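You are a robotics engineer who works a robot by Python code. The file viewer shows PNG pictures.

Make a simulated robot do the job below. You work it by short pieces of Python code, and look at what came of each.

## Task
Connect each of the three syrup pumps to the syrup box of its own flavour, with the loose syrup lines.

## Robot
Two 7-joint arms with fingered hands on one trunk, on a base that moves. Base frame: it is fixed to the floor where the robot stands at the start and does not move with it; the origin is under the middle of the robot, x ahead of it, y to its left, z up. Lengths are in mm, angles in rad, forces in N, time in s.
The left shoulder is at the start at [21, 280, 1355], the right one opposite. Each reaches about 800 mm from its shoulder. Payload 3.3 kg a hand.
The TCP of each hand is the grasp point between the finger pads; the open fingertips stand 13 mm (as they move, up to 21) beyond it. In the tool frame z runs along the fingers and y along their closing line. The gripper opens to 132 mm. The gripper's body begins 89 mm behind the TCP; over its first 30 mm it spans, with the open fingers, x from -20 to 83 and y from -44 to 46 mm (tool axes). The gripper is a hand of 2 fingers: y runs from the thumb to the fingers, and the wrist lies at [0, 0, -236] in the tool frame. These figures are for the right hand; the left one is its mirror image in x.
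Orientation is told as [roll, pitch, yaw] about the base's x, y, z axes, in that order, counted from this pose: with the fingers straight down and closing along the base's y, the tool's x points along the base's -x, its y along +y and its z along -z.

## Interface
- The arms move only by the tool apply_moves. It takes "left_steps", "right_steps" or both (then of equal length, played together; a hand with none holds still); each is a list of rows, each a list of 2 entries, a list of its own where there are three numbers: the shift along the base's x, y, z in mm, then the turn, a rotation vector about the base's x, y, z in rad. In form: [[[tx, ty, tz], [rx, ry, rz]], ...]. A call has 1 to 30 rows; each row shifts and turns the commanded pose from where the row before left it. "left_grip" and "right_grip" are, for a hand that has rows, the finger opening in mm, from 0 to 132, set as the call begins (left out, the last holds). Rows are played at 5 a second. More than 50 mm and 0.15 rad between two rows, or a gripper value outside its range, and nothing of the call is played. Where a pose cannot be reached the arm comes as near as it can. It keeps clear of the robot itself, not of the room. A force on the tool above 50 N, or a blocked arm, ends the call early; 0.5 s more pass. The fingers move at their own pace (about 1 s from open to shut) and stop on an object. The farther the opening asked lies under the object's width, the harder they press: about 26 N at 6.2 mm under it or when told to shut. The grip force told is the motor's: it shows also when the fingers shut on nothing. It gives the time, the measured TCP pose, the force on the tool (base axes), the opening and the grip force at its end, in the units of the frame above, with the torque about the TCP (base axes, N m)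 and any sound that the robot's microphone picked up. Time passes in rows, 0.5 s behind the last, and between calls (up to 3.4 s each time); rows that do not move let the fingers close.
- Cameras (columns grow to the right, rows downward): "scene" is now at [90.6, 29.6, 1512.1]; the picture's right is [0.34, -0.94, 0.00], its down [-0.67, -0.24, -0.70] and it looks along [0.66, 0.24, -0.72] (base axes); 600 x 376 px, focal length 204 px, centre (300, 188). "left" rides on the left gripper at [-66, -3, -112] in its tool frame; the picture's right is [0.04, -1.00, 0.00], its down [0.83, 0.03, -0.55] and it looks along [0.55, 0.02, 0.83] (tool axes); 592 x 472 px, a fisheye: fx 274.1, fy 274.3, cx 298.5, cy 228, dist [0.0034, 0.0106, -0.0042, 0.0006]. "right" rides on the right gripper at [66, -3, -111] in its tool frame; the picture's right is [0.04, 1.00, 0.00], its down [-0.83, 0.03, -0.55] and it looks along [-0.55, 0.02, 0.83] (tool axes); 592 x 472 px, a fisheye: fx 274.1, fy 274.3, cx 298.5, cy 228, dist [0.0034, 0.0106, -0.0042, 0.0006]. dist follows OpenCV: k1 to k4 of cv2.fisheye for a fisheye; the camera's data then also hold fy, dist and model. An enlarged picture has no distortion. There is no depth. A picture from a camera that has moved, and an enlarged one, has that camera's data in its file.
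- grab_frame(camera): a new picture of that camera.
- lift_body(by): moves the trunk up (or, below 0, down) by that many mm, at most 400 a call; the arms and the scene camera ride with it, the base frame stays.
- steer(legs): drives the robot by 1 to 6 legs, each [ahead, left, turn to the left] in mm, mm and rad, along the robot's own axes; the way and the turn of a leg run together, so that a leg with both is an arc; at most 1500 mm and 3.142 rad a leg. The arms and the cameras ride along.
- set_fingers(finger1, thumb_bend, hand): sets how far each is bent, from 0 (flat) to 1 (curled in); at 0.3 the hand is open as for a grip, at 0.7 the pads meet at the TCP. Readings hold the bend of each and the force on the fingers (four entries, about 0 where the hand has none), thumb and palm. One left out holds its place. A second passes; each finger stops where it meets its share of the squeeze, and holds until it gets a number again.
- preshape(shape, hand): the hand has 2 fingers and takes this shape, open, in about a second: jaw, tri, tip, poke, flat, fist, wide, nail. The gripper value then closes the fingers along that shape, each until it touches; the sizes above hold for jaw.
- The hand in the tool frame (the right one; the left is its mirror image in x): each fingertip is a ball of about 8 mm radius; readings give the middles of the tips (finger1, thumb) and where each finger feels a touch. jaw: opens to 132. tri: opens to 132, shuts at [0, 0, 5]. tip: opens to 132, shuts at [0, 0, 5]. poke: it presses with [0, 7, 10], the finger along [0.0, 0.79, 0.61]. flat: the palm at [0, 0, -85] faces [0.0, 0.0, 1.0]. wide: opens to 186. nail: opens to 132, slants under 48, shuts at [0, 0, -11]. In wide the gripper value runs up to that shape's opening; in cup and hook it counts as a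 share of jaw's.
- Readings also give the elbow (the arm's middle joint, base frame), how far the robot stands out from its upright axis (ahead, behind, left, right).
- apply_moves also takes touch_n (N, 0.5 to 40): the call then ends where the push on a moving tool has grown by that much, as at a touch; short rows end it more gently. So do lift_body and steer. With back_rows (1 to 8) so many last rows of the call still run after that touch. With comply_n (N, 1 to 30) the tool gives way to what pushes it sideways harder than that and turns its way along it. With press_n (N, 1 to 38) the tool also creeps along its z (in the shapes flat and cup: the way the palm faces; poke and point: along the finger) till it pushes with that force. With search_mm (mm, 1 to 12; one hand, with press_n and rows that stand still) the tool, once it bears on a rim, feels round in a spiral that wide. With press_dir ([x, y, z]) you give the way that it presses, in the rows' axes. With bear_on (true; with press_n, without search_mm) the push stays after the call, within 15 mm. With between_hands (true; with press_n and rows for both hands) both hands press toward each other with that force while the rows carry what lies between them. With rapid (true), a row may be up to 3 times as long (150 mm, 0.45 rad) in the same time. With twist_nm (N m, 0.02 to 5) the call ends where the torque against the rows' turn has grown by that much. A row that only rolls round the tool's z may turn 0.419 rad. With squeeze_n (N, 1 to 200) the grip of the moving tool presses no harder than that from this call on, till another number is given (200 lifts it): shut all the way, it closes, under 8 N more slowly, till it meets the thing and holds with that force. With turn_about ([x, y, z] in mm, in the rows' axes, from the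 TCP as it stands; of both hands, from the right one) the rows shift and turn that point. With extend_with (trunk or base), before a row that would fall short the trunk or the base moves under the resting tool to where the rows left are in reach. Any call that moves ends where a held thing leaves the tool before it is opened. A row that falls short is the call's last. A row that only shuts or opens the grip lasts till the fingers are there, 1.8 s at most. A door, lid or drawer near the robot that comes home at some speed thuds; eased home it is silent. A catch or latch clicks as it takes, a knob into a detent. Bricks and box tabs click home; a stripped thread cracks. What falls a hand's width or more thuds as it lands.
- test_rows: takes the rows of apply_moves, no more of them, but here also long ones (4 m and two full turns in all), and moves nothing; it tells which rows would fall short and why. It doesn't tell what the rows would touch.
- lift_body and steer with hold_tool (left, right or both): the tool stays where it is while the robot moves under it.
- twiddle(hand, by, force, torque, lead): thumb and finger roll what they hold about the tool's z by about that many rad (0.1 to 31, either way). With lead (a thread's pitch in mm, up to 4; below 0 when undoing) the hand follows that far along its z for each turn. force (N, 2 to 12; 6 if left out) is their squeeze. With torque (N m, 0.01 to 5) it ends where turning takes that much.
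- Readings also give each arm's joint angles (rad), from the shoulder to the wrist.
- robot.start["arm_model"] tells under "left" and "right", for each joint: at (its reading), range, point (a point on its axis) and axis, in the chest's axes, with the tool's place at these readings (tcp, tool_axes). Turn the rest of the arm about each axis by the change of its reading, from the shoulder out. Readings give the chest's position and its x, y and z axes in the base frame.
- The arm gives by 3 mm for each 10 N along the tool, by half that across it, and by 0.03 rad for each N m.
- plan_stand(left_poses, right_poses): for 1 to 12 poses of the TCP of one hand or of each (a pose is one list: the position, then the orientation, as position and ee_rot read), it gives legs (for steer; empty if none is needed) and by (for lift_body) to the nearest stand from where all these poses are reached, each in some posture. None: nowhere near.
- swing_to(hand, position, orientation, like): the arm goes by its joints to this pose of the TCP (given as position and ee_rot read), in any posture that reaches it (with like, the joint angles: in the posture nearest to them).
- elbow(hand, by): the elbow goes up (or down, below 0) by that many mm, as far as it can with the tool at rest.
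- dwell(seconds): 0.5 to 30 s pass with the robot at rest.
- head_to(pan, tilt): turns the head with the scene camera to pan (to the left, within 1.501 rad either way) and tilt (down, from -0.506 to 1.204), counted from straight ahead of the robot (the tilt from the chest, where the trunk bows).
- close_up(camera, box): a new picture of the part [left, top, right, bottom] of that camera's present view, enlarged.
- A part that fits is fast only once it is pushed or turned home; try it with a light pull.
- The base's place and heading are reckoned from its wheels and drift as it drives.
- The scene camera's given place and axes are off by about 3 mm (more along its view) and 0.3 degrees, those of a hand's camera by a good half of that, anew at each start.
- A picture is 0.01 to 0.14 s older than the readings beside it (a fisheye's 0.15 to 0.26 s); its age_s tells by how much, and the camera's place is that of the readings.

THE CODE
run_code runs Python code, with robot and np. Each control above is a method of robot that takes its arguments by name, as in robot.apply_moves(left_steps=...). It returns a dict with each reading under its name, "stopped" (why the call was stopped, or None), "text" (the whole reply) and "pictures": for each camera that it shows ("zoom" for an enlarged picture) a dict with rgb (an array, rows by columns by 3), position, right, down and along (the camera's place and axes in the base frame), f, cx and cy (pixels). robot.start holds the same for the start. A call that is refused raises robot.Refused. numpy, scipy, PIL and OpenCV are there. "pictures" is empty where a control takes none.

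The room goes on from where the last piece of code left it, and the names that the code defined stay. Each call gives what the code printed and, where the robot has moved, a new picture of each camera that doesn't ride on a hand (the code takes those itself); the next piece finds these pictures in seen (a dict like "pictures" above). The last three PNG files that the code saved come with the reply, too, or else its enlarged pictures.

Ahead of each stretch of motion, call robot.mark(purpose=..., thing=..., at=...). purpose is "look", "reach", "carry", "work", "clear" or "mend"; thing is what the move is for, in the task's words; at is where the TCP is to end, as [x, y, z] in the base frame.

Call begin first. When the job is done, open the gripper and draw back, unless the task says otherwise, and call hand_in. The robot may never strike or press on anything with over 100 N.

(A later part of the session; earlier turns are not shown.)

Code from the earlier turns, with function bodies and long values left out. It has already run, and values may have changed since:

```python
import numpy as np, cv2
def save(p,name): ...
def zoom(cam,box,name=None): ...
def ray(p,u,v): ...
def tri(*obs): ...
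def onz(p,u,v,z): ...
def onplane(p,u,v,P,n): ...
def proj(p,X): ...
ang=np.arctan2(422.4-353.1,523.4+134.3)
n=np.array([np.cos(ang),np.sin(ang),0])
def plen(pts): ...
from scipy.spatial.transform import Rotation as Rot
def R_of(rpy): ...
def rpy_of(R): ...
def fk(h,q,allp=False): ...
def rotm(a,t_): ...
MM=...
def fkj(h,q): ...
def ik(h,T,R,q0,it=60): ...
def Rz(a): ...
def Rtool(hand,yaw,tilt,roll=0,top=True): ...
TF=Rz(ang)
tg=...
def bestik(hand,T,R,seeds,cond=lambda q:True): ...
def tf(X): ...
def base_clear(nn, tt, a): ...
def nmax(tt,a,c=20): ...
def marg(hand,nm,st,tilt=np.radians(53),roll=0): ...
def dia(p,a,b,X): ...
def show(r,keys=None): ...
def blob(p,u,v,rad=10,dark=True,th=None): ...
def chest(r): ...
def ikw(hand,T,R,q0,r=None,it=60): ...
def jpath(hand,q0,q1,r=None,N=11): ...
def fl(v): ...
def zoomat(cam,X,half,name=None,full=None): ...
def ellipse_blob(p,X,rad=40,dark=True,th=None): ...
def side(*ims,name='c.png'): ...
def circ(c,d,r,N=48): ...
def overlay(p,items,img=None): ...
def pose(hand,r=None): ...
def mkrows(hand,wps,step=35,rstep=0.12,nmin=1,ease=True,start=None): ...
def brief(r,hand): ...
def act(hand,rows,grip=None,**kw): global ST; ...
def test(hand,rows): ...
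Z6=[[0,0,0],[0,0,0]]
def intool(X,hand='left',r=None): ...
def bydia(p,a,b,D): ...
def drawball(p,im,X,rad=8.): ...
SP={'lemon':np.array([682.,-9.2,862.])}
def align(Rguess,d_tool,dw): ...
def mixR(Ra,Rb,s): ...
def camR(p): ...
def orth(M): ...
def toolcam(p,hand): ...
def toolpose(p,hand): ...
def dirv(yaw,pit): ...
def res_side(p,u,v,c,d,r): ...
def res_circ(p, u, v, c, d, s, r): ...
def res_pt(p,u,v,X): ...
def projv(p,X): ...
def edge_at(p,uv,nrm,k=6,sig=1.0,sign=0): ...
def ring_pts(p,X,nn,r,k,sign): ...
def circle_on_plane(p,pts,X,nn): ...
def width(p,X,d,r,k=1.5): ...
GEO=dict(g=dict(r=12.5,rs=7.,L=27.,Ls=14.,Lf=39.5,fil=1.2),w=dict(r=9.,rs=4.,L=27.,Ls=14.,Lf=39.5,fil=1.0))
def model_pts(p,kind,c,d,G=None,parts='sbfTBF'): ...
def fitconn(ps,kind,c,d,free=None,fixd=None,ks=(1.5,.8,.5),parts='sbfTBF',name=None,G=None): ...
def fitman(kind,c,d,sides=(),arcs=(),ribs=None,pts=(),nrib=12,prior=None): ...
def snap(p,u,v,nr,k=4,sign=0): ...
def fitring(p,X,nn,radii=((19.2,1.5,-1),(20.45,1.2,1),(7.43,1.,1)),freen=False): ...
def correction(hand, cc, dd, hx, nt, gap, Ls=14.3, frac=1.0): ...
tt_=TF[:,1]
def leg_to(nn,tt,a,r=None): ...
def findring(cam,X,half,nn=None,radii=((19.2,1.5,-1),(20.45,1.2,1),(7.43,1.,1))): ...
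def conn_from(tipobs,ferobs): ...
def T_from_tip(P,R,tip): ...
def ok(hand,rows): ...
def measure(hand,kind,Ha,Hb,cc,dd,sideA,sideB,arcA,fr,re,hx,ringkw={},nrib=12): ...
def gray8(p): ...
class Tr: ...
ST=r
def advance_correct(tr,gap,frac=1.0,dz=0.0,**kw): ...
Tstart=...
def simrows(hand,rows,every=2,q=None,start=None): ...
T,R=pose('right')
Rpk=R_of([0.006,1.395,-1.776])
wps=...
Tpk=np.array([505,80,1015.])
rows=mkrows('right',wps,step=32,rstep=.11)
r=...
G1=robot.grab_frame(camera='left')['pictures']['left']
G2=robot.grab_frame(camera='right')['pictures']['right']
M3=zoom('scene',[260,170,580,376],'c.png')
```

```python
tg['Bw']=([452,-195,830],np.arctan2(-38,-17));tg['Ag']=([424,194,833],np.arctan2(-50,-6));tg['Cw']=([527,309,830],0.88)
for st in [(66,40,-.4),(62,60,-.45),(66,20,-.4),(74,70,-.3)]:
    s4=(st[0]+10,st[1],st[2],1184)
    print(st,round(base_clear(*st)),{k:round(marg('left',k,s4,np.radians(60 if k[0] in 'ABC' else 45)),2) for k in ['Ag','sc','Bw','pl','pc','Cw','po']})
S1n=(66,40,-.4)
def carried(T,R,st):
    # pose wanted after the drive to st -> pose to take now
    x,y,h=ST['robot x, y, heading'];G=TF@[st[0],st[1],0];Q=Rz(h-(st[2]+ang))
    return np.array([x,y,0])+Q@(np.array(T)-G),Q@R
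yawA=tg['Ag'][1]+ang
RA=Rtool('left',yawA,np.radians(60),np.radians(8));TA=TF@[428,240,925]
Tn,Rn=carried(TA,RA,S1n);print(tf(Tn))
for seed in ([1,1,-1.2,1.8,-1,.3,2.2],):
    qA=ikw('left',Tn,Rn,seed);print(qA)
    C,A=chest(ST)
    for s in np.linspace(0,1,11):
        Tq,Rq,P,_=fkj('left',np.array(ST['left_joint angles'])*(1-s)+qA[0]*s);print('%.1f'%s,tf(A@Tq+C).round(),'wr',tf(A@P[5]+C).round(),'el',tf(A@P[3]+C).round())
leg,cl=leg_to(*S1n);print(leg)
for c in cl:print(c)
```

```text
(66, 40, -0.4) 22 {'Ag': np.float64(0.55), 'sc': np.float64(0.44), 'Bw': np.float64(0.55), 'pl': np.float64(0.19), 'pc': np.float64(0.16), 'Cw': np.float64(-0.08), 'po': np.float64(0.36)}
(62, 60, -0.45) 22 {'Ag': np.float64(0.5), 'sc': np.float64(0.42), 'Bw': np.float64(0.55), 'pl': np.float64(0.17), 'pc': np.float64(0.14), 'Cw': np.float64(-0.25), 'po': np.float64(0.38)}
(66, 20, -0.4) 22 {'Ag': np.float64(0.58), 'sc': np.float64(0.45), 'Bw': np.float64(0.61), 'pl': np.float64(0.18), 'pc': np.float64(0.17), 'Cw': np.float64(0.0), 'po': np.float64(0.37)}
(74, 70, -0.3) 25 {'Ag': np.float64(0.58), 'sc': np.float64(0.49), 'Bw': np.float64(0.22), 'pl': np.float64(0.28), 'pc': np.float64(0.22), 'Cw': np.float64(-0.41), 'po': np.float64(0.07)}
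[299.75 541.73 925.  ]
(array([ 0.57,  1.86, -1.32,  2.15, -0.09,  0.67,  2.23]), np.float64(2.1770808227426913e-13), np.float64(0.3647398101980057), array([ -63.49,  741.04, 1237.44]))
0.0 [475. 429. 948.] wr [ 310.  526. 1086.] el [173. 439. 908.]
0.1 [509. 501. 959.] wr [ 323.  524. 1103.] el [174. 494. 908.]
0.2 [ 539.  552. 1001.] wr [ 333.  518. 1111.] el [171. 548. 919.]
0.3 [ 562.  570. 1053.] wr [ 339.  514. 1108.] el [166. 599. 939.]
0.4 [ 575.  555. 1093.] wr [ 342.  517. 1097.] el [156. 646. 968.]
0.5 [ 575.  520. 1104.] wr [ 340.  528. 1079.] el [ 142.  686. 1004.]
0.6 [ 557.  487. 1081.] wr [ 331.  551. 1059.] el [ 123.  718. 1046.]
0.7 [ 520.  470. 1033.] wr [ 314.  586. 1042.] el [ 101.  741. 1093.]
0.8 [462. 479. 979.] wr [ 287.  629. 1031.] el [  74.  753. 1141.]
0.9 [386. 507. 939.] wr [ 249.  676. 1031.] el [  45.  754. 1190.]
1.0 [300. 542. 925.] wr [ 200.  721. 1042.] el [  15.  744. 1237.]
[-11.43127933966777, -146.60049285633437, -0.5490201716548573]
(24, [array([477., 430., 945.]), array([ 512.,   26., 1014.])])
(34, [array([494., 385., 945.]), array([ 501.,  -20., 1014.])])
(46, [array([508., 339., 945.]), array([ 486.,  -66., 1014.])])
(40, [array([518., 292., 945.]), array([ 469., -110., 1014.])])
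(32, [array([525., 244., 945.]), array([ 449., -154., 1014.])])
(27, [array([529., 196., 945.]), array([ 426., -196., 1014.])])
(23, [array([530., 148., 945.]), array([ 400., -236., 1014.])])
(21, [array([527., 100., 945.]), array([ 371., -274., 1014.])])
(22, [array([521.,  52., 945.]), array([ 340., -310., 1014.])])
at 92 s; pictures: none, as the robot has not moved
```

```python
Sx=seen['scene'] if 'scene' in seen else None
print('bin',tf(onz(M3|dict(f=204.4,cx=300,cy=188),120,268,0)),tf(onz(M3|dict(f=204.4,cx=300,cy=188),162,232,0)))
robot.mark(purpose='reach',thing='grey connector of the syrup line for the cola box',at=fl(TF@[424,194,836]))
try:
    r=robot.swing_to(hand='left',position=fl(Tn),orientation=fl(rpy_of(Rn)),like=fl(qA[0]));ST=r;brief(r,'left')
    if r['stopped'] is None and r['left_joint angles'][5]>-1:
        leg,cl=leg_to(*S1n);print(leg,[c[0] for c in cl])
        r=robot.steer(legs=[leg]);ST=r;show(r)
        G1=robot.grab_frame(camera='left')['pictures']['left'];save(G1,'a.png')
        G2=robot.grab_frame(camera='right')['pictures']['right'];save(G2,'b.png')
except robot.Refused as e: print('refused',e)
```

```text
bin [ 122.24 1550.62    0.  ] [ 435.98 1550.88    0.  ]
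{'stopped': None, 'time': 95.7, 'left_position': [240.8, 570.2, 924.8], 'left_ee_rot': [0.281, -1.031, -1.279], 'left_contact_force': [-0.2, 0.5, -0.1], 'left_wrist_torque': [-0.03, 0.0, 0.0], 'left_width': 46.4, 'left_gripper_force': 0.1, 'left_fingertips': [[0.3, 30.5, 4.6], [0.3, -32.1, 4.6]], 'left_finger forces': [0.0, 0.1, 0.0, 0.0, 0.1, 0.0], 'left_joint angles': [0.545, 1.871, -1.307, 2.164, -0.075, 0.66, 2.229]}
[-11.43127933966777, -146.60049285633437, -0.5490201716548573] [24, 34, 46, 40, 32, 27, 23, 21, 22]
stopped None
time 97.8
left_position [397.8, 282.4, 924.8]
left_ee_rot [0.279, -1.032, -1.829]
left_contact_force [0.9, 0.1, 0.5]
left_width 46.4
left_joint angles [0.545, 1.869, -1.307, 2.164, -0.075, 0.66, 2.229]
right_position [367.6, -270.3, 1014.3]
right_ee_rot [0.022, 1.39, -2.306]
right_contact_force [0.4, 0.2, -0.2]
right_width 45.2
right_joint angles [0.106, 0.71, 0.34, 2.093, -1.227, 0.295, 2.496]
robot x, y, heading [56.9, 46.9, -0.298]
chest position [69.9, 47.8, 1184.3]
chest axes [[0.9565, -0.2902, -0.0302], [0.2903, 0.9569, -0.0012], [0.0292, -0.0076, 0.9995]]
at 98 s; pictures: scene, a.png, b.png
```

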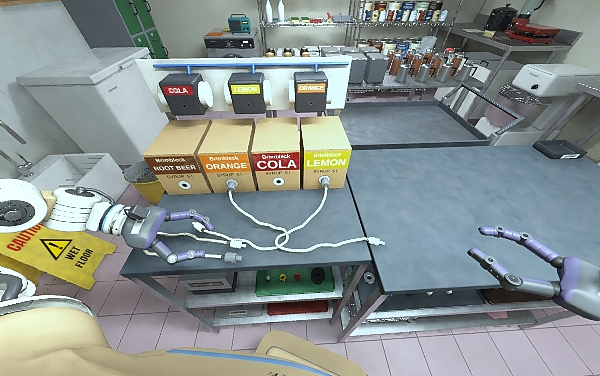

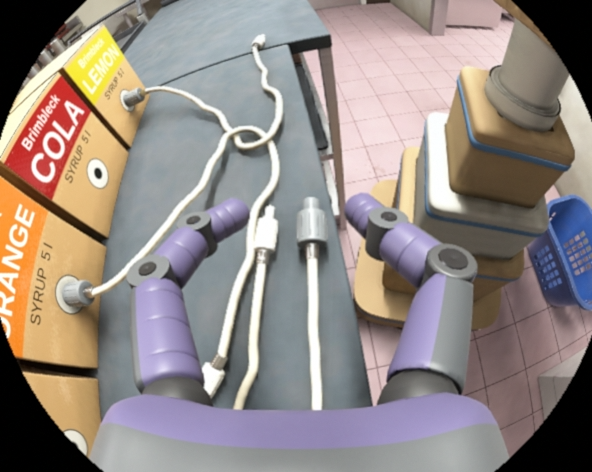

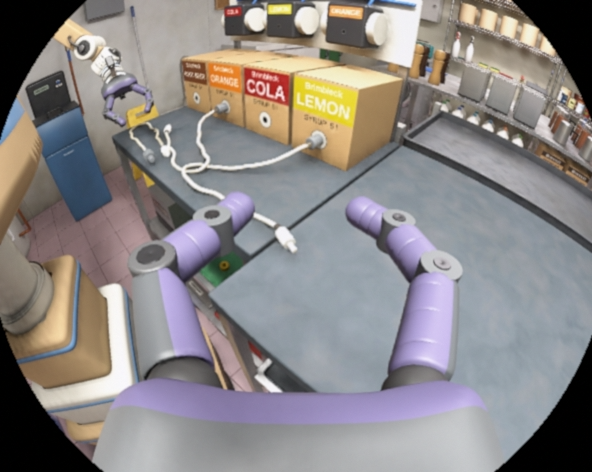

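```python
H1=zoom('left',[240,185,345,275],'a.png')
N1=zoomat('scene',[425,238,833],26,'b.png')
for cam,h in(('left',28),('right',16),('scene',16)):
    p,hx_,hn,e=findring(cam,[661,148,864],h);print(cam,hx_,hn.round(3),round(float(np.arctan2(hn[1],hn[0])),3),round(e,3))
```

```text
left [662.69 150.53 864.41] [ 0.99  0.11 -0.  ] 0.109 0.034
right [662.16 147.18 858.78] [0.99 0.13 0.08] 0.134 0.189
scene [660.75 145.51 859.5 ] [0.99 0.11 0.  ] 0.108 0.055
at 98 s; pictures: a.png, b.png
```

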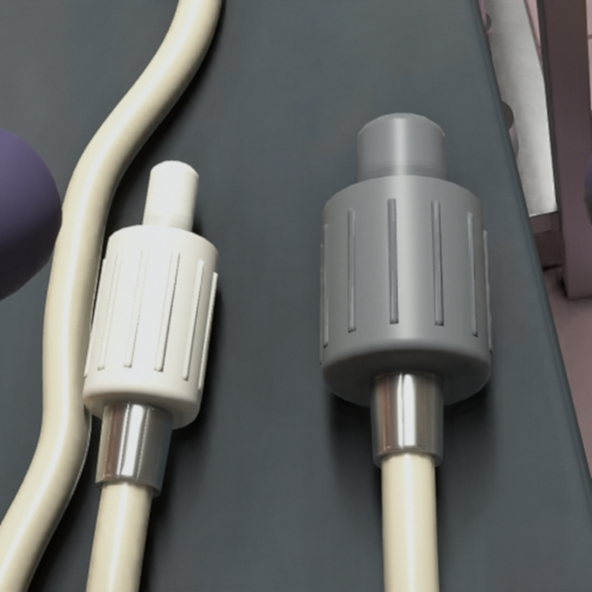

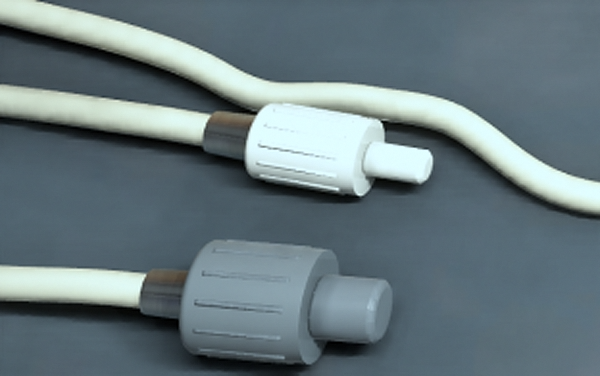

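```python
T,R=pose('left');Ht=toolcam(H1,'left');SP['cola']=np.array([662,149,864.5])
sides=[(Ht,*snap(H1,u,v,[1,0],3),r_) for u,v,r_ in [(358,145,7),(358,165,7),(446,145,7),(447,165,7),(322,215,12.5),(322,365,12.5),(483,220,12.5),(492,362,12.5)]]
arcs=[(Ht,*snap(H1,u,v,[0,1],3),0,12.5) for u,v in [(345,188),(400,175),(460,186)]]
ribs=(Ht,[(-1,351,209),(0,392,199),(1,436,202),(2,470,213)],[(-1,352,331),(0,394,323),(1,440,326),(2,476,337)])
c0=R.T@(onz(H1,403,225,832)-T)
cc,dd,ex,rs_=fitman('g',c0,R.T@dirv(-1.58,0),sides,arcs,ribs);print(ex,abs(rs_).max())
cg=T+R@(cc-dd*14.2);dw=R@dd;yawg=np.arctan2(dw[1],dw[0]);print(cg,dw,yawg,'white',onz(H1,152,330,829), 'edge',onz(H1,538,260,820))
cgA=onz(H1,*proj(H1,toolpose(H1,'left')[0]+toolpose(H1,'left')[1]@(cc-dd*14.2)),832);print(cgA)
dg=dirv(yawg,0);lat=np.array([-dg[1],dg[0],0])
Rg=Rtool('left',yawg,np.radians(57),np.radians(9))
Th=cg-dg*2.5-Rg@[0,3.0,4.5];Th[2]=832+21-(Rg@[0,3,4.5])[2]
rows=mkrows('left',[(Th+[0,4,18],Rg),(Th,Rg)],step=22)
if ok('left',rows): r=act('left',rows+[Z6],grip=36)
H1=zoom('left',[248,170,348,290],'a.png')
```

```text
[ -0.12  -4.31 -24.52] 0.16
[401.98 244.48 829.09] [-0.04 -1.    0.01] -1.6108909361677124 white [442.48 246.49 829.  ] edge [381.79 237.36 820.  ]
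[402.15 246.97 832.  ]
6 rows: every row is in reach
left fingertips at the last pose, as now bent (base frame): [[430.0, 246.0, 857.0], [368.0, 249.0, 847.0]]
{'stopped': None, 'time': 99.5, 'left_position': [398.8, 251.3, 854.9], 'left_ee_rot': [0.279, -0.979, -1.842], 'left_contact_force': [-0.7, -0.7, 0.8], 'left_wrist_torque': [-0.03, -0.02, 0.01], 'left_width': 35.5, 'left_gripper_force': 0.0, 'left_fingertips': [[0.2, 26.4, 5.6], [0.3, -26.3, 5.5]], 'left_finger forces': [0.1, 0.0, 0.1, 0.0, 0.1, 0.0], 'left_joint angles': [0.482, 1.639, -1.309, 2.1, -0.129, 0.459, 2.114]}
  >> left joints allow a turn about the tool's z of: [5.061, -0.873]
at 100 s; pictures: scene, a.png
```

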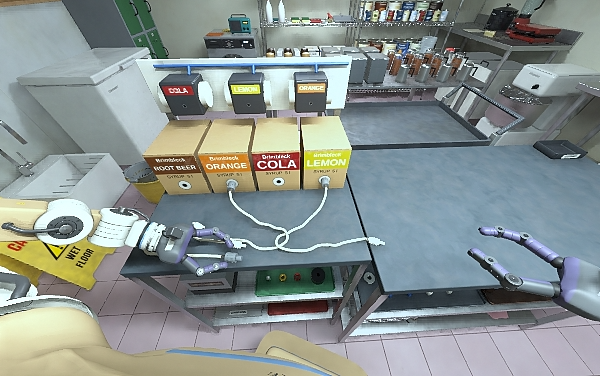

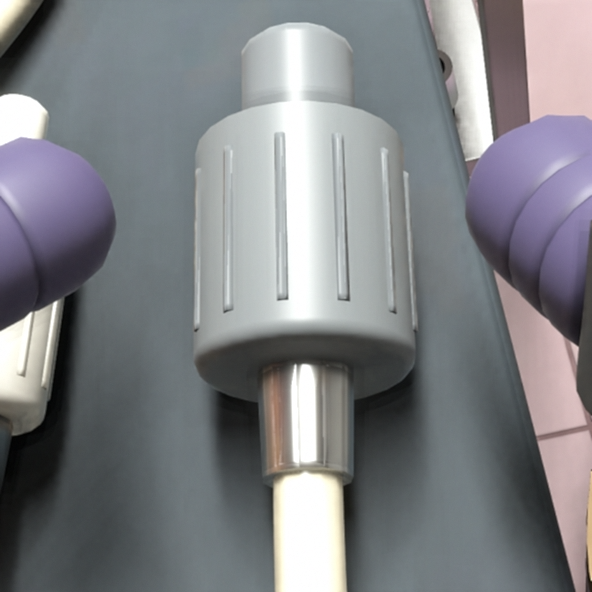

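```python
T,R=pose('left');Ht=toolcam(H1,'left')
sides=[(Ht,*snap(H1,u,v,[1,0],3),r_) for u,v,r_ in [(241,65,7),(241,95,7),(353,65,7),(354,95,7),(195,155,12.5),(193,350,12.5),(403,155,12.5),(415,350,12.5)]]
arcs=[(Ht,*snap(H1,u,v,[0,1],3),0,12.5) for u,v in [(220,120),(260,104),(300,100),(345,104),(380,119)]]
ribs=(Ht,[(-1.5,228,146),(-.5,280,132),(.5,338,133),(1.5,385,149)],[(-1.5,228,310),(-.5,282,300),(.5,344,301),(1.5,392,313)])
cc,dd,ex,rs_=fitman('g',R.T@(cg+14*dg-T),R.T@dg,sides,arcs,ribs);print(ex,abs(rs_).max())
ct=cc-dd*14.2;cg=T+R@ct;dw=R@dd;print(ct,cg,dw,np.arctan2(dw[1],dw[0]))
goal=cg-dg*2.5+[0,0,1.0]
Tn=goal-R@[0,2.2,5];print(Tn-T)
d=Tn-T
rows=[[fl(np.array([d[0]/2,d[1]/2,d[2]*.25])),[0,0,0]]]*2+[[[0,0,float(d[2]*.125)],[0,0,0]]]*4
r=act('left',rows,touch_n=3)
T,R=pose('left');print([T+R@np.array(x) for x in ST['left_fingertips']], R.T@(cg-T))
H1=zoom('left',[248,160,348,280],'a.png');N1=zoomat('scene',[415,245,838],26,'b.png')
```

```text
[  0.1   -4.18 -24.55] 0.21
[17.17  0.4  19.43] [402.77 244.14 830.29] [-0.04 -1.    0.01] -1.6101252348045758
[  1.64  -0.36 -21.27]
{'stopped': None, 'time': 101.1, 'left_position': [400.4, 250.4, 833.8], 'left_ee_rot': [0.285, -0.976, -1.847], 'left_contact_force': [0.1, 0.3, 0.5], 'left_wrist_torque': [0.03, -0.04, 0.0], 'left_width': 35.5, 'left_gripper_force': 0.0, 'left_fingertips': [[0.2, 26.4, 5.6], [0.3, -26.3, 5.5]], 'left_finger forces': [1.3, 0.0, 0.0, 0.1, 0.0, 0.1], 'left_joint angles': [0.461, 1.58, -1.325, 2.039, -0.117, 0.459, 2.079]}
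  >> left joints allow a turn about the tool's z of: [5.061, -0.873]
[array([426.78, 244.8 , 834.78]), array([374.79, 246.92, 826.45])] [-0.1   2.02  7.28]
at 101 s; pictures: scene, a.png, b.png
```

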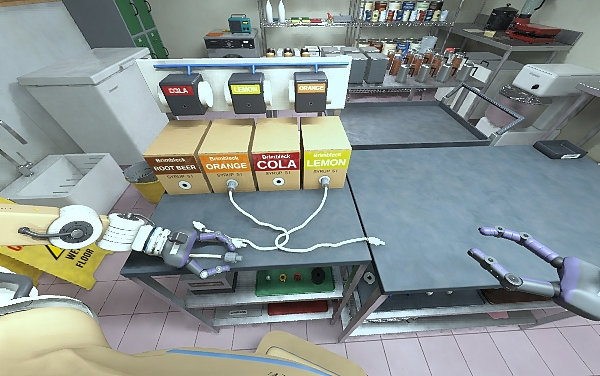

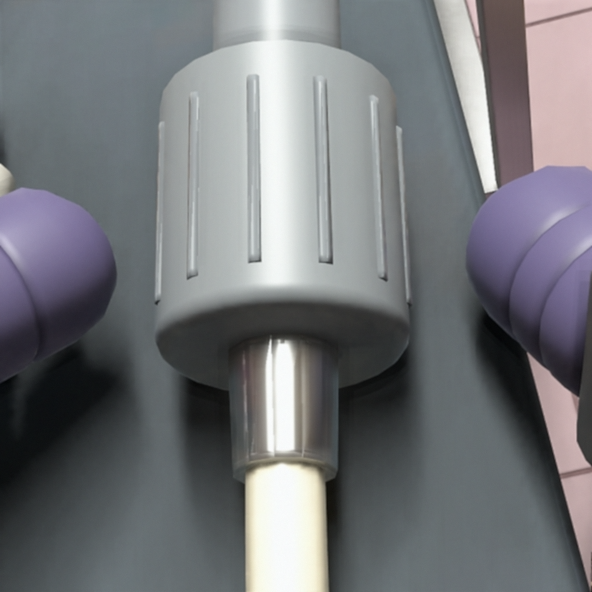

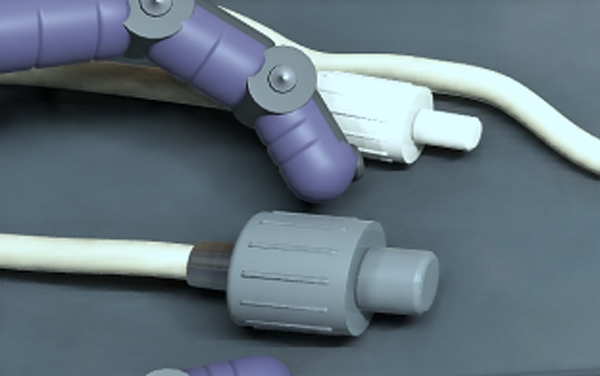

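```python
r=act('left',[[[0.6,-0.3,0.6],[0,0,0]]]*2+[Z6]*5,grip=0)
H1=zoom('left',[248,160,348,280],'a.png')
```

```text
{'stopped': None, 'time': 103.5, 'left_position': [399.4, 251.8, 834.7], 'left_ee_rot': [0.272, -0.978, -1.84], 'left_contact_force': [-5.7, -0.2, 1.1], 'left_wrist_torque': [0.04, 0.04, -0.07], 'left_width': 21.1, 'left_gripper_force': 26.1, 'left_fingertips': [[0.4, 14.4, 3.7], [-0.1, -18.4, 5.0]], 'left_finger forces': [20.4, 0.0, 0.0, 0.1, 26.3, 0.1], 'left_joint angles': [0.463, 1.576, -1.321, 2.035, -0.127, 0.461, 2.082]}
  >> left joints allow a turn about the tool's z of: [5.061, -0.873]
at 104 s; pictures: scene, a.png
```

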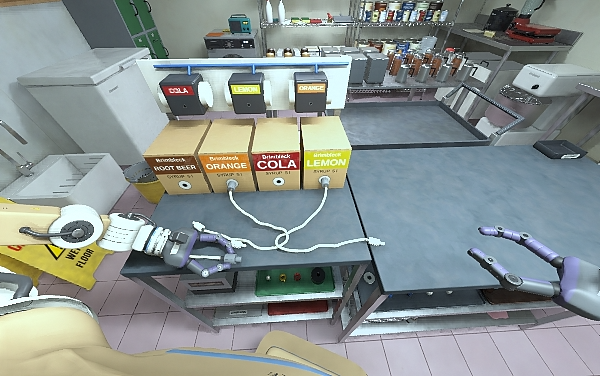

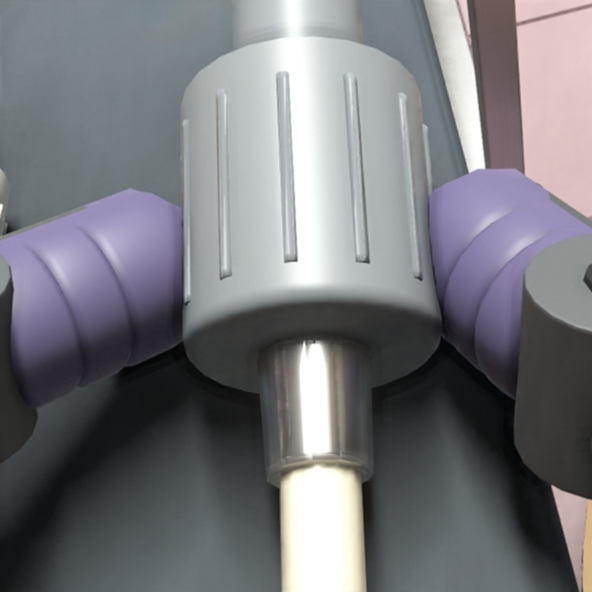

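```python
T,R=pose('left')
c_tool=bydia(toolcam(H1,'left'),(182,210),(434,206),25.3);print(c_tool)
Ri=Rtool('left',ang,np.radians(49),np.radians(-8))
Ti=SP['cola']-n*(29+24)-Ri@c_tool
wps=[(T+[1,1,24],mixR(R,Ri,0.02)),(np.array([450,240,915]),mixR(R,Ri,0.3)),(np.array([545,180,915]),mixR(R,Ri,0.78)),(Ti,Ri)]
rows=mkrows('left',wps,step=27,rstep=0.11)
simrows('left',rows)
robot.mark(purpose='carry',thing='grey connector of the third syrup line, to the cola box spout',at=fl(Ti+n*39))
good=ok('left',rows)
```

```text
[-3.61 -1.04  5.81]
0 [400. 252. 847.] [ 0.47  1.61 -1.31  2.06 -0.13  0.46  2.12] err 0.0 wr [386. 451. 974.] el [ 262.  584. 1174.]
2 [409. 251. 882.] [ 0.48  1.73 -1.33  2.21  0.01  0.36  2.28] err 0.0 wr [ 368.  447. 1008.] el [ 247.  588. 1204.]
4 [433. 245. 909.] [ 0.5   1.78 -1.33  2.33  0.09  0.17  2.48] err 0.0 wr [ 359.  431. 1034.] el [ 240.  589. 1218.]
6 [458. 237. 915.] [ 0.52  1.74 -1.33  2.4   0.15 -0.07  2.61] err 0.0 wr [ 352.  407. 1041.] el [ 244.  589. 1208.]
8 [480. 225. 915.] [ 0.54  1.64 -1.31  2.47  0.16 -0.38  2.73] err 0.0 wr [ 347.  372. 1043.] el [ 259.  585. 1183.]
10 [503. 209. 915.] [ 0.59  1.47 -1.26  2.51  0.09 -0.72  2.89] err 0.0 wr [ 348.  329. 1047.] el [ 283.  573. 1143.]
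12 [527. 192. 915.] [ 0.85  1.27 -1.36  2.49 -0.19 -1.06  3.  ] err 76.6 wr [ 356.  280. 1052.] el [ 326.  541. 1111.]
14 [555. 174. 912.] [ 2.97  2.57 -2.5   2.51  0.35  2.01  3.  ] err 1091.3 wr [-125.  653. 1028.] el [ 59. 502. 992.]
16 [586. 154. 884.] [ 1.03  0.67 -1.79  2.11  1.33 -1.58  2.28] err 0.0 wr [ 404.  174. 1034.] el [ 406.  401. 1048.]
18 [602. 144. 865.] [ 0.96  0.55 -1.69  1.93  1.37 -1.62  2.24] err 0.0 wr [ 423.  147. 1019.] el [ 402.  371. 1026.]
19 rows: left hand would fall short: row 13, 15, 16, 17 (row 13: joint 4, 7 at its end (1 is at the shoulder); short by 13.0 mm and 0.087 rad; another posture of the arm reaches the last pose; with extend_with the robot looks for a place from which the rows are in reach)
left fingertips at the last pose, as now bent (base frame): [[607.0, 157.0, 861.0], [611.0, 124.0, 865.0]]
at 104 s; pictures: scene
```

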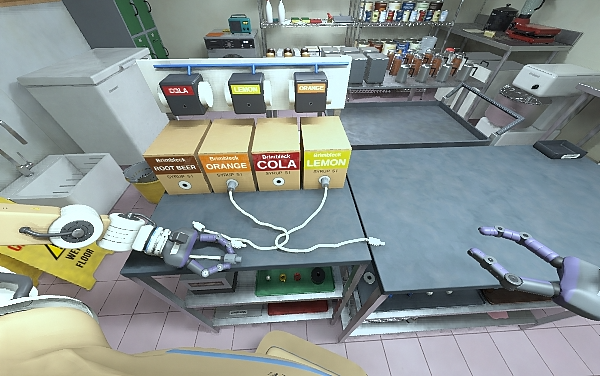

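```python
wps=[(T+[1,1,24],mixR(R,Ri,0.01)),(np.array([465,220,905]),mixR(R,Ri,0.08)),(np.array([555,165,900]),mixR(R,Ri,0.42)),(np.array([592,147,878]),mixR(R,Ri,0.8)),(Ti,Ri)]
rows=mkrows('left',wps,step=30,rstep=0.12)
simrows('left',rows)
good=ok('left',rows)
```

```text
0 [400. 253. 848.] [ 0.48  1.61 -1.31  2.06 -0.14  0.47  2.11] err 0.0 wr [387. 452. 975.] el [ 262.  584. 1174.]
2 [423. 242. 888.] [ 0.54  1.66 -1.23  2.14 -0.17  0.42  2.27] err 0.0 wr [ 400.  440. 1014.] el [ 257.  586. 1190.]
4 [472. 216. 905.] [ 0.63  1.56 -1.13  2.11 -0.27  0.32  2.44] err 0.0 wr [ 431.  412. 1030.] el [ 273.  580. 1169.]
6 [511. 192. 904.] [ 0.64  1.46 -1.11  2.14 -0.24  0.06  2.62] err 0.0 wr [ 434.  377. 1029.] el [ 288.  571. 1147.]
8 [544. 171. 901.] [ 0.67  1.34 -1.1   2.16 -0.24 -0.23  2.79] err 0.0 wr [ 434.  338. 1027.] el [ 307.  556. 1120.]
10 [564. 160. 898.] [ 0.68  1.23 -1.1   2.2  -0.25 -0.52  2.93] err 0.0 wr [ 425.  302. 1027.] el [ 322.  539. 1097.]
12 [578. 153. 890.] [ 0.66  1.09 -1.05  2.21 -0.3  -0.82  3.  ] err 21.2 wr [ 417.  264. 1024.] el [ 335.  516. 1069.]
14 [588. 148. 882.] [ 0.4   0.81 -0.67  2.18 -0.47 -1.11  3.  ] err 20.6 wr [ 413.  225. 1021.] el [319. 472. 998.]
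16 [596. 146. 874.] [ 0.47  0.69 -0.8   2.12 -0.23 -1.36  3.  ] err 0.1 wr [ 415.  185. 1020.] el [329. 437. 980.]
18 [602. 144. 867.] [ 0.62  0.64 -1.02  2.04  0.03 -1.53  3.  ] err 3.4 wr [ 421.  152. 1019.] el [354. 412. 987.]
19 [602. 144. 865.] [ 0.64  0.62 -1.06  2.02  0.09 -1.55  3.  ] err 2.0 wr [ 423.  147. 1019.] el [358. 407. 989.]
20 rows: every row is in reach
left fingertips at the last pose, as now bent (base frame): [[607.0, 158.0, 861.0], [611.0, 124.0, 865.0]]
at 104 s; pictures: scene
```

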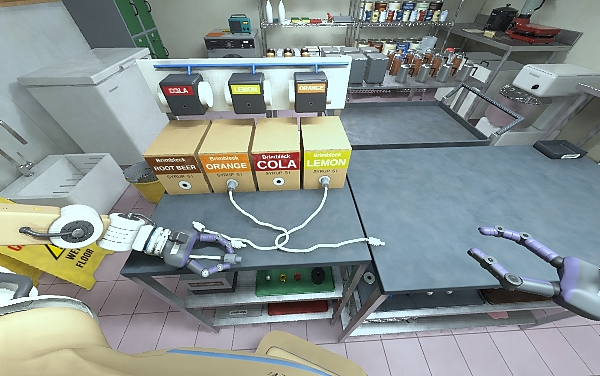

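```python
Ri=Rtool('left',ang,np.radians(49),np.radians(7))
Ti=SP['cola']-n*(29+24)-Ri@c_tool
wps=[(T+[1,1,24],mixR(R,Ri,0.01)),(np.array([465,220,905]),mixR(R,Ri,0.08)),(np.array([555,165,900]),mixR(R,Ri,0.42)),(np.array([592,147,878]),mixR(R,Ri,0.8)),(Ti,Ri)]
rows=mkrows('left',wps,step=30,rstep=0.12)
q=simrows('left',rows,every=6)
if ok('left',rows):
    r=act('left',rows+[Z6])
    H1=zoom('left',[248,160,348,280],'a.png');H3=zoom('left',[248,90,348,190],'b.png')
    H2=zoom('right',[100,70,340,260],'c.png')
```

```text
0 [400. 253. 848.] [ 0.48  1.61 -1.31  2.06 -0.14  0.47  2.11] err 0.0 wr [387. 451. 976.] el [ 262.  584. 1174.]
6 [511. 192. 904.] [ 0.66  1.46 -1.1   2.18 -0.28 -0.03  2.61] err 0.0 wr [ 428.  370. 1036.] el [ 289.  570. 1147.]
12 [578. 153. 890.] [ 0.66  0.97 -0.92  2.23 -0.64 -1.02  3.  ] err 43.8 wr [ 411.  240. 1034.] el [ 349.  492. 1050.]
18 [602. 144. 867.] [ 0.68  0.5  -1.    1.93 -0.24 -1.74  3.  ] err 7.2 wr [ 425.  113. 1020.] el [366. 372. 983.]
19 [602. 144. 866.] [ 0.71  0.49 -1.04  1.91 -0.18 -1.76  3.  ] err 3.8 wr [ 427.  106. 1020.] el [371. 368. 986.]
20 rows: every row is in reach
left fingertips at the last pose, as now bent (base frame): [[607.0, 158.0, 865.0], [611.0, 125.0, 860.0]]
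{'stopped': None, 'time': 108.3, 'left_position': [604.1, 142.2, 866.0], 'left_ee_rot': [0.203, -0.848, -0.044], 'left_contact_force': [-0.1, 1.1, 0.3], 'left_wrist_torque': [0.01, 0.0, -0.05], 'left_width': 20.4, 'left_gripper_force': 24.5, 'left_fingertips': [[0.3, 17.9, 5.3], [0.8, -17.6, 3.9]], 'left_finger forces': [16.7, 0.0, 0.0, 0.0, 16.1, 0.0], 'left_joint angles': [0.712, 0.48, -1.033, 1.911, -0.209, -1.784, 3.032]}
  >> left joints allow a turn about the tool's z of: [6.283, -0.698]
at 109 s; pictures: scene, a.png, b.png, c.png
```

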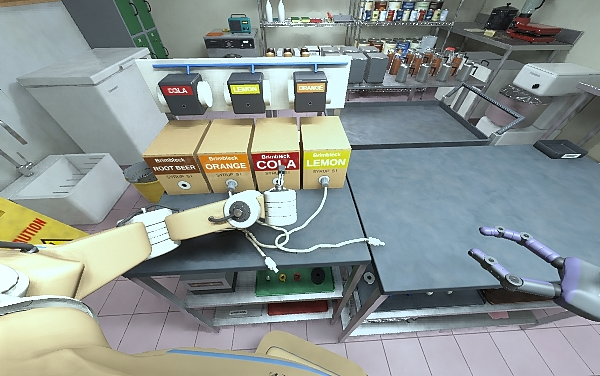

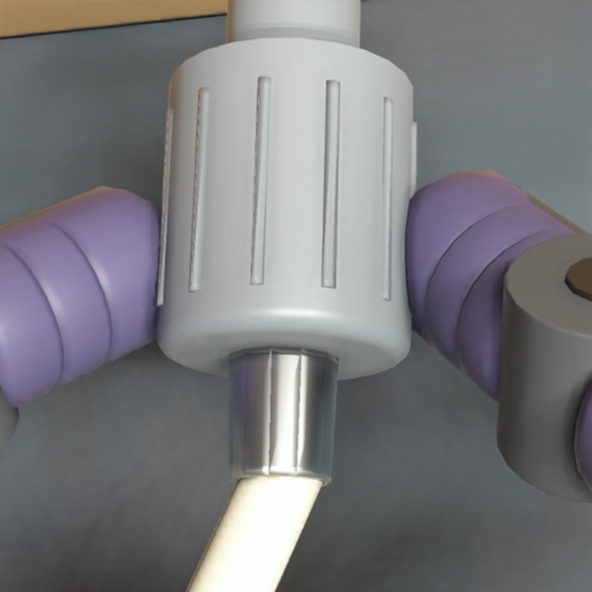

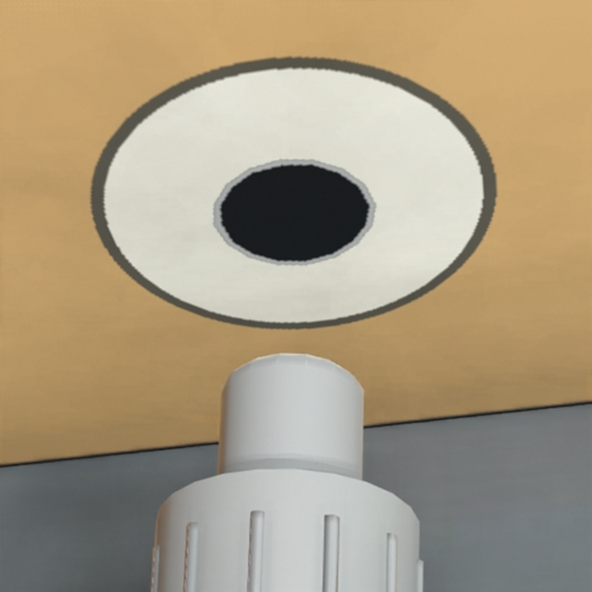

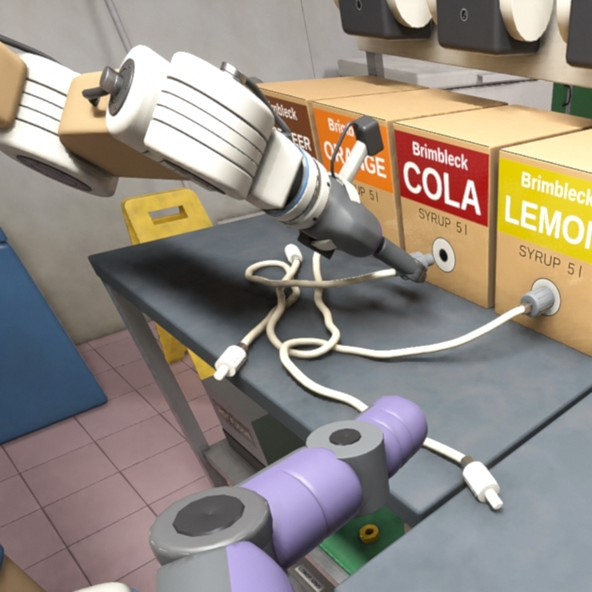

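```python
H1=zoom('left',[248,160,348,280],'a.png');H3=zoom('left',[248,90,348,190],'b.png')
H2=zoom('right',[130,110,240,210],'c.png')
```

```text
at 109 s; pictures: a.png, b.png, c.png
```

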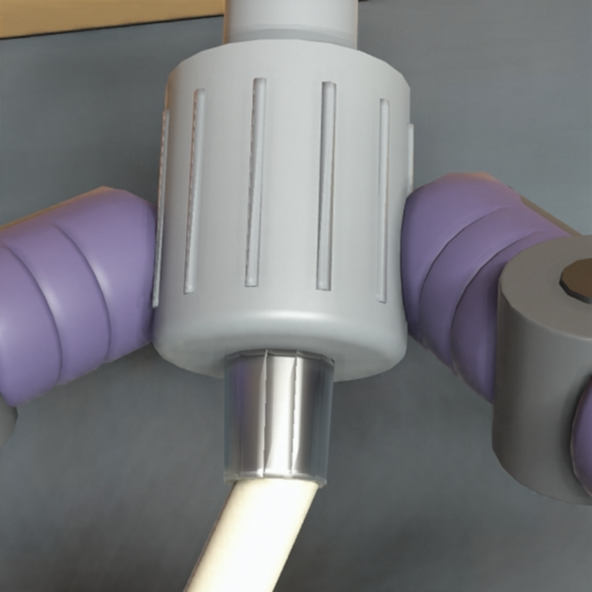

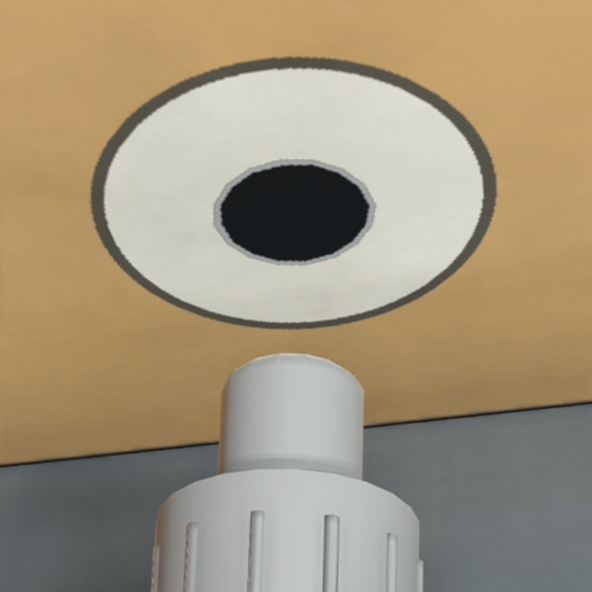

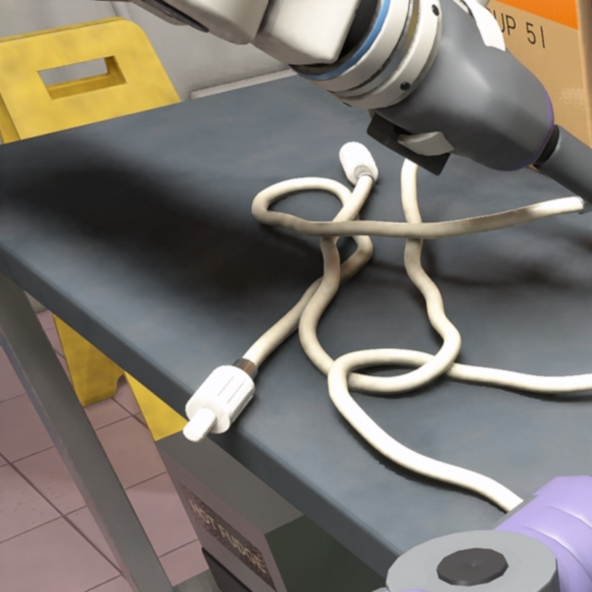

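```python
T,R=pose('left')
X0=onplane(toolcam(H3,'left'),295,213,R.T@(SP['cola']-T),R.T@n)
fr=[(-1.5,199,89),(-.5,260,78),(.5,329,82),(1.5,385,99)];re=[(-1.5,189,292),(-.5,252,286),(.5,324,290),(1.5,382,301)]
cc,dd,hx,nt=measure('left','g',H1,H3,c_tool+14*(R.T@n),R.T@n,[(223,30,7),(358,35,7),(165,95,12.5),(153,325,12.5),(411,100,12.5),(407,338,12.5)],[(219,450,7),(220,405,7),(365,405,7),(363,455,7)],
 [(190,57),(230,43),(290,39),(350,48),(390,65)],fr,re,X0)
SPc=T+R@hx
tr=Tr('left','g',H1,fr,re,cc,dd)
tr.step([248,90,348,190],SPc)
def advance_correct(tr,gap,frac=1.0,dz=0.0,roll=0.0,**kw):
    T,R=pose(tr.hand);Ls=GEO[tr.kind]['Ls']
    Tn,Rn=correction(tr.hand,tr.cc,tr.dd,tr.hx,tr.nt,gap,Ls,frac)
    tip=Tn+Rn@(tr.cc+tr.dd*Ls);Q=rotm(n,roll);Tn=tip+Q@(Tn-tip)+[0,0,dz];Rn=Q@Rn
    print('shift',TF.T@(Tn-T),'tilt',np.degrees(np.arccos(-Rn[2,2])).round(1))
    return mkrows(tr.hand,[(Tn,Rn)],**kw)
rows=advance_correct(tr,6,1.0,dz=-0.6,roll=np.radians(-8),step=7,rstep=.07)
simrows('left',rows,every=9);good=ok('left',rows)
```

```text
conn [-11.89   0.67  16.07] [-0.69 -0.06  0.72] [  0.05  -4.08 -24.24] maxres 0.21
yaw err deg -3.5 pitch deg 2.7
hole tool [-35.39  -0.8   40.88] world [657.93 147.29 865.94] 0.054
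tip->hole (n,t,z) [19.19 -0.62  0.63]
conn [-12.09   0.65  15.55] [-0.69 -0.06  0.72] [  0.05  -4.07 -24.15] res 0.02 0.17 yaw -3.4 pitch 2.7 hole [657.94 147.29 865.93] 0.056 tip->hole [19.45 -0.54  0.14]
shift [13.56 -2.34  1.45] tilt 46.0
0 [606. 142. 866.] [ 0.71  0.49 -1.03  1.9  -0.17 -1.76  3.  ] err 2.6 wr [ 431.  104. 1021.] el [373. 365. 986.]
4 [618. 141. 867.] [ 0.64  0.46 -0.89  1.88 -0.1  -1.69  2.94] err 0.0 wr [ 450.  115. 1032.] el [361. 363. 975.]
5 rows: every row is in reach
left fingertips at the last pose, as now bent (base frame): [[620.0, 160.0, 864.0], [624.0, 126.0, 864.0]]
at 109 s; pictures: scene, 303_zoom.png, 304_zoom.png
```

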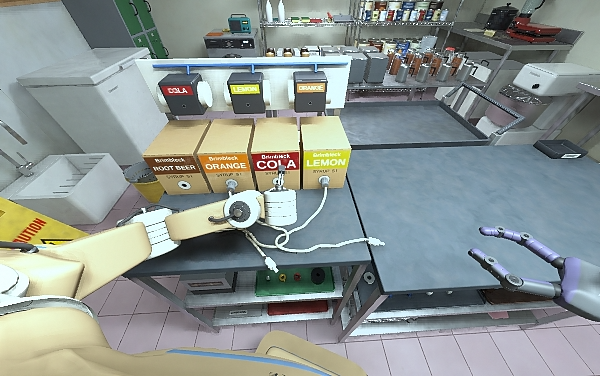

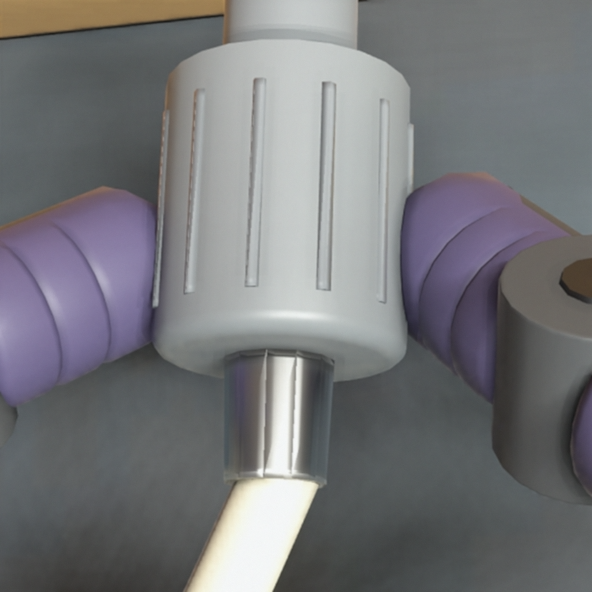

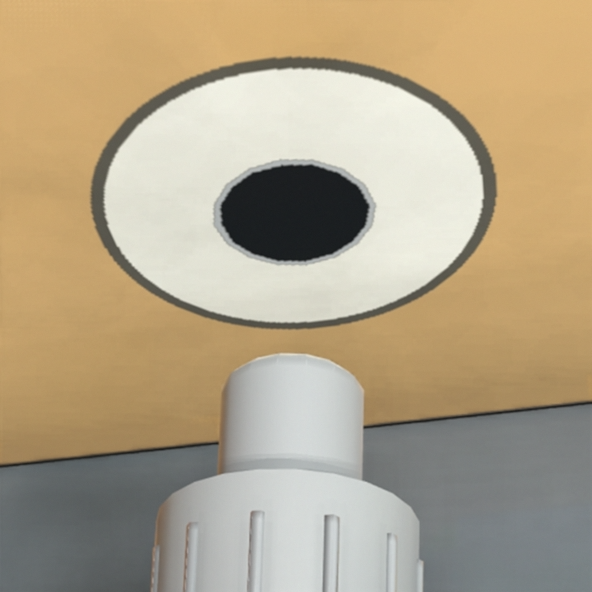

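```python
r=act('left',rows)
tr.step([248,105,348,205],SPc,name='a.png')
def ease_in(tr,thing,depth=8,touch=7,dzb=-0.4):
    global Tstart
    hand=tr.hand;Tstart=pose(hand)[0].copy();g0=tr.off[0]
    robot.mark(purpose='work',thing=thing,at=fl(Tstart+n*(g0+15)))
    d1=TF@[g0-2,tr.off[1],tr.off[2]+dzb]
    up=np.clip(np.radians(tr.pitch)*30,-3,3)/4;sd=np.clip(np.radians(tr.yaw)*30,-3,3)/4
    rows=[[fl(d1/2),[0,0,0]]]*2+[[fl(n*2),[0,0,0]]]*2+[[fl(n*(depth-2)/4+tt_*sd+[0,0,up]),[0,0,0]]]*4
    r=act(hand,rows,touch_n=touch)
    mv=TF.T@(pose(hand)[0]-Tstart);print('moved',mv,'depth',round(mv[0]-g0,1),'F',TF.T@np.array(r[hand+'_contact_force']))
    return mv[0]-g0,r
if abs(tr.pitch)<7 and abs(tr.yaw)<6 and np.hypot(*tr.off[1:])<4 and tr.off[0]>2:
    dep,r=ease_in(tr,'grey connector, into the cola box spout')
    if dep>5:
        r=act('left',[[fl(n*1.5),[0,0,0]]]*int(round((20.5-dep)/1.5)),touch_n=16)
        print('moved',TF.T@(pose('left')[0]-Tstart),'F',TF.T@np.array(r['left_contact_force']))
H3=zoom('left',[248,120,348,280],'b.png');H2=zoom('right',[130,90,290,220],'c.png')
```

```text
{'stopped': None, 'time': 110.0, 'left_position': [617.9, 141.3, 867.2], 'left_ee_rot': [0.0, -0.801, 0.163], 'left_contact_force': [-0.6, 0.4, -0.4], 'left_wrist_torque': [-0.01, 0.0, -0.05], 'left_width': 20.3, 'left_gripper_force': 19.1, 'left_fingertips': [[0.3, 17.9, 5.3], [0.0, -17.5, 5.3]], 'left_finger forces': [11.9, 0.1, 0.1, 0.0, 11.5, 0.0], 'left_joint angles': [0.677, 0.48, -0.972, 1.895, 0.066, -1.71, 2.847]}
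  >> left joints allow a turn about the tool's z of: [6.283, -0.873]
conn [-12.11   0.18  15.44] [-0.69 -0.06  0.73] [  0.07  -4.07 -24.21] res 0.04 0.32 yaw 0.0 pitch -0.8 hole [654.37 147.52 872.77] 0.265 tip->hole [2.45 1.06 7.83]
at 110 s; pictures: scene, a.png, b.png, c.png
```

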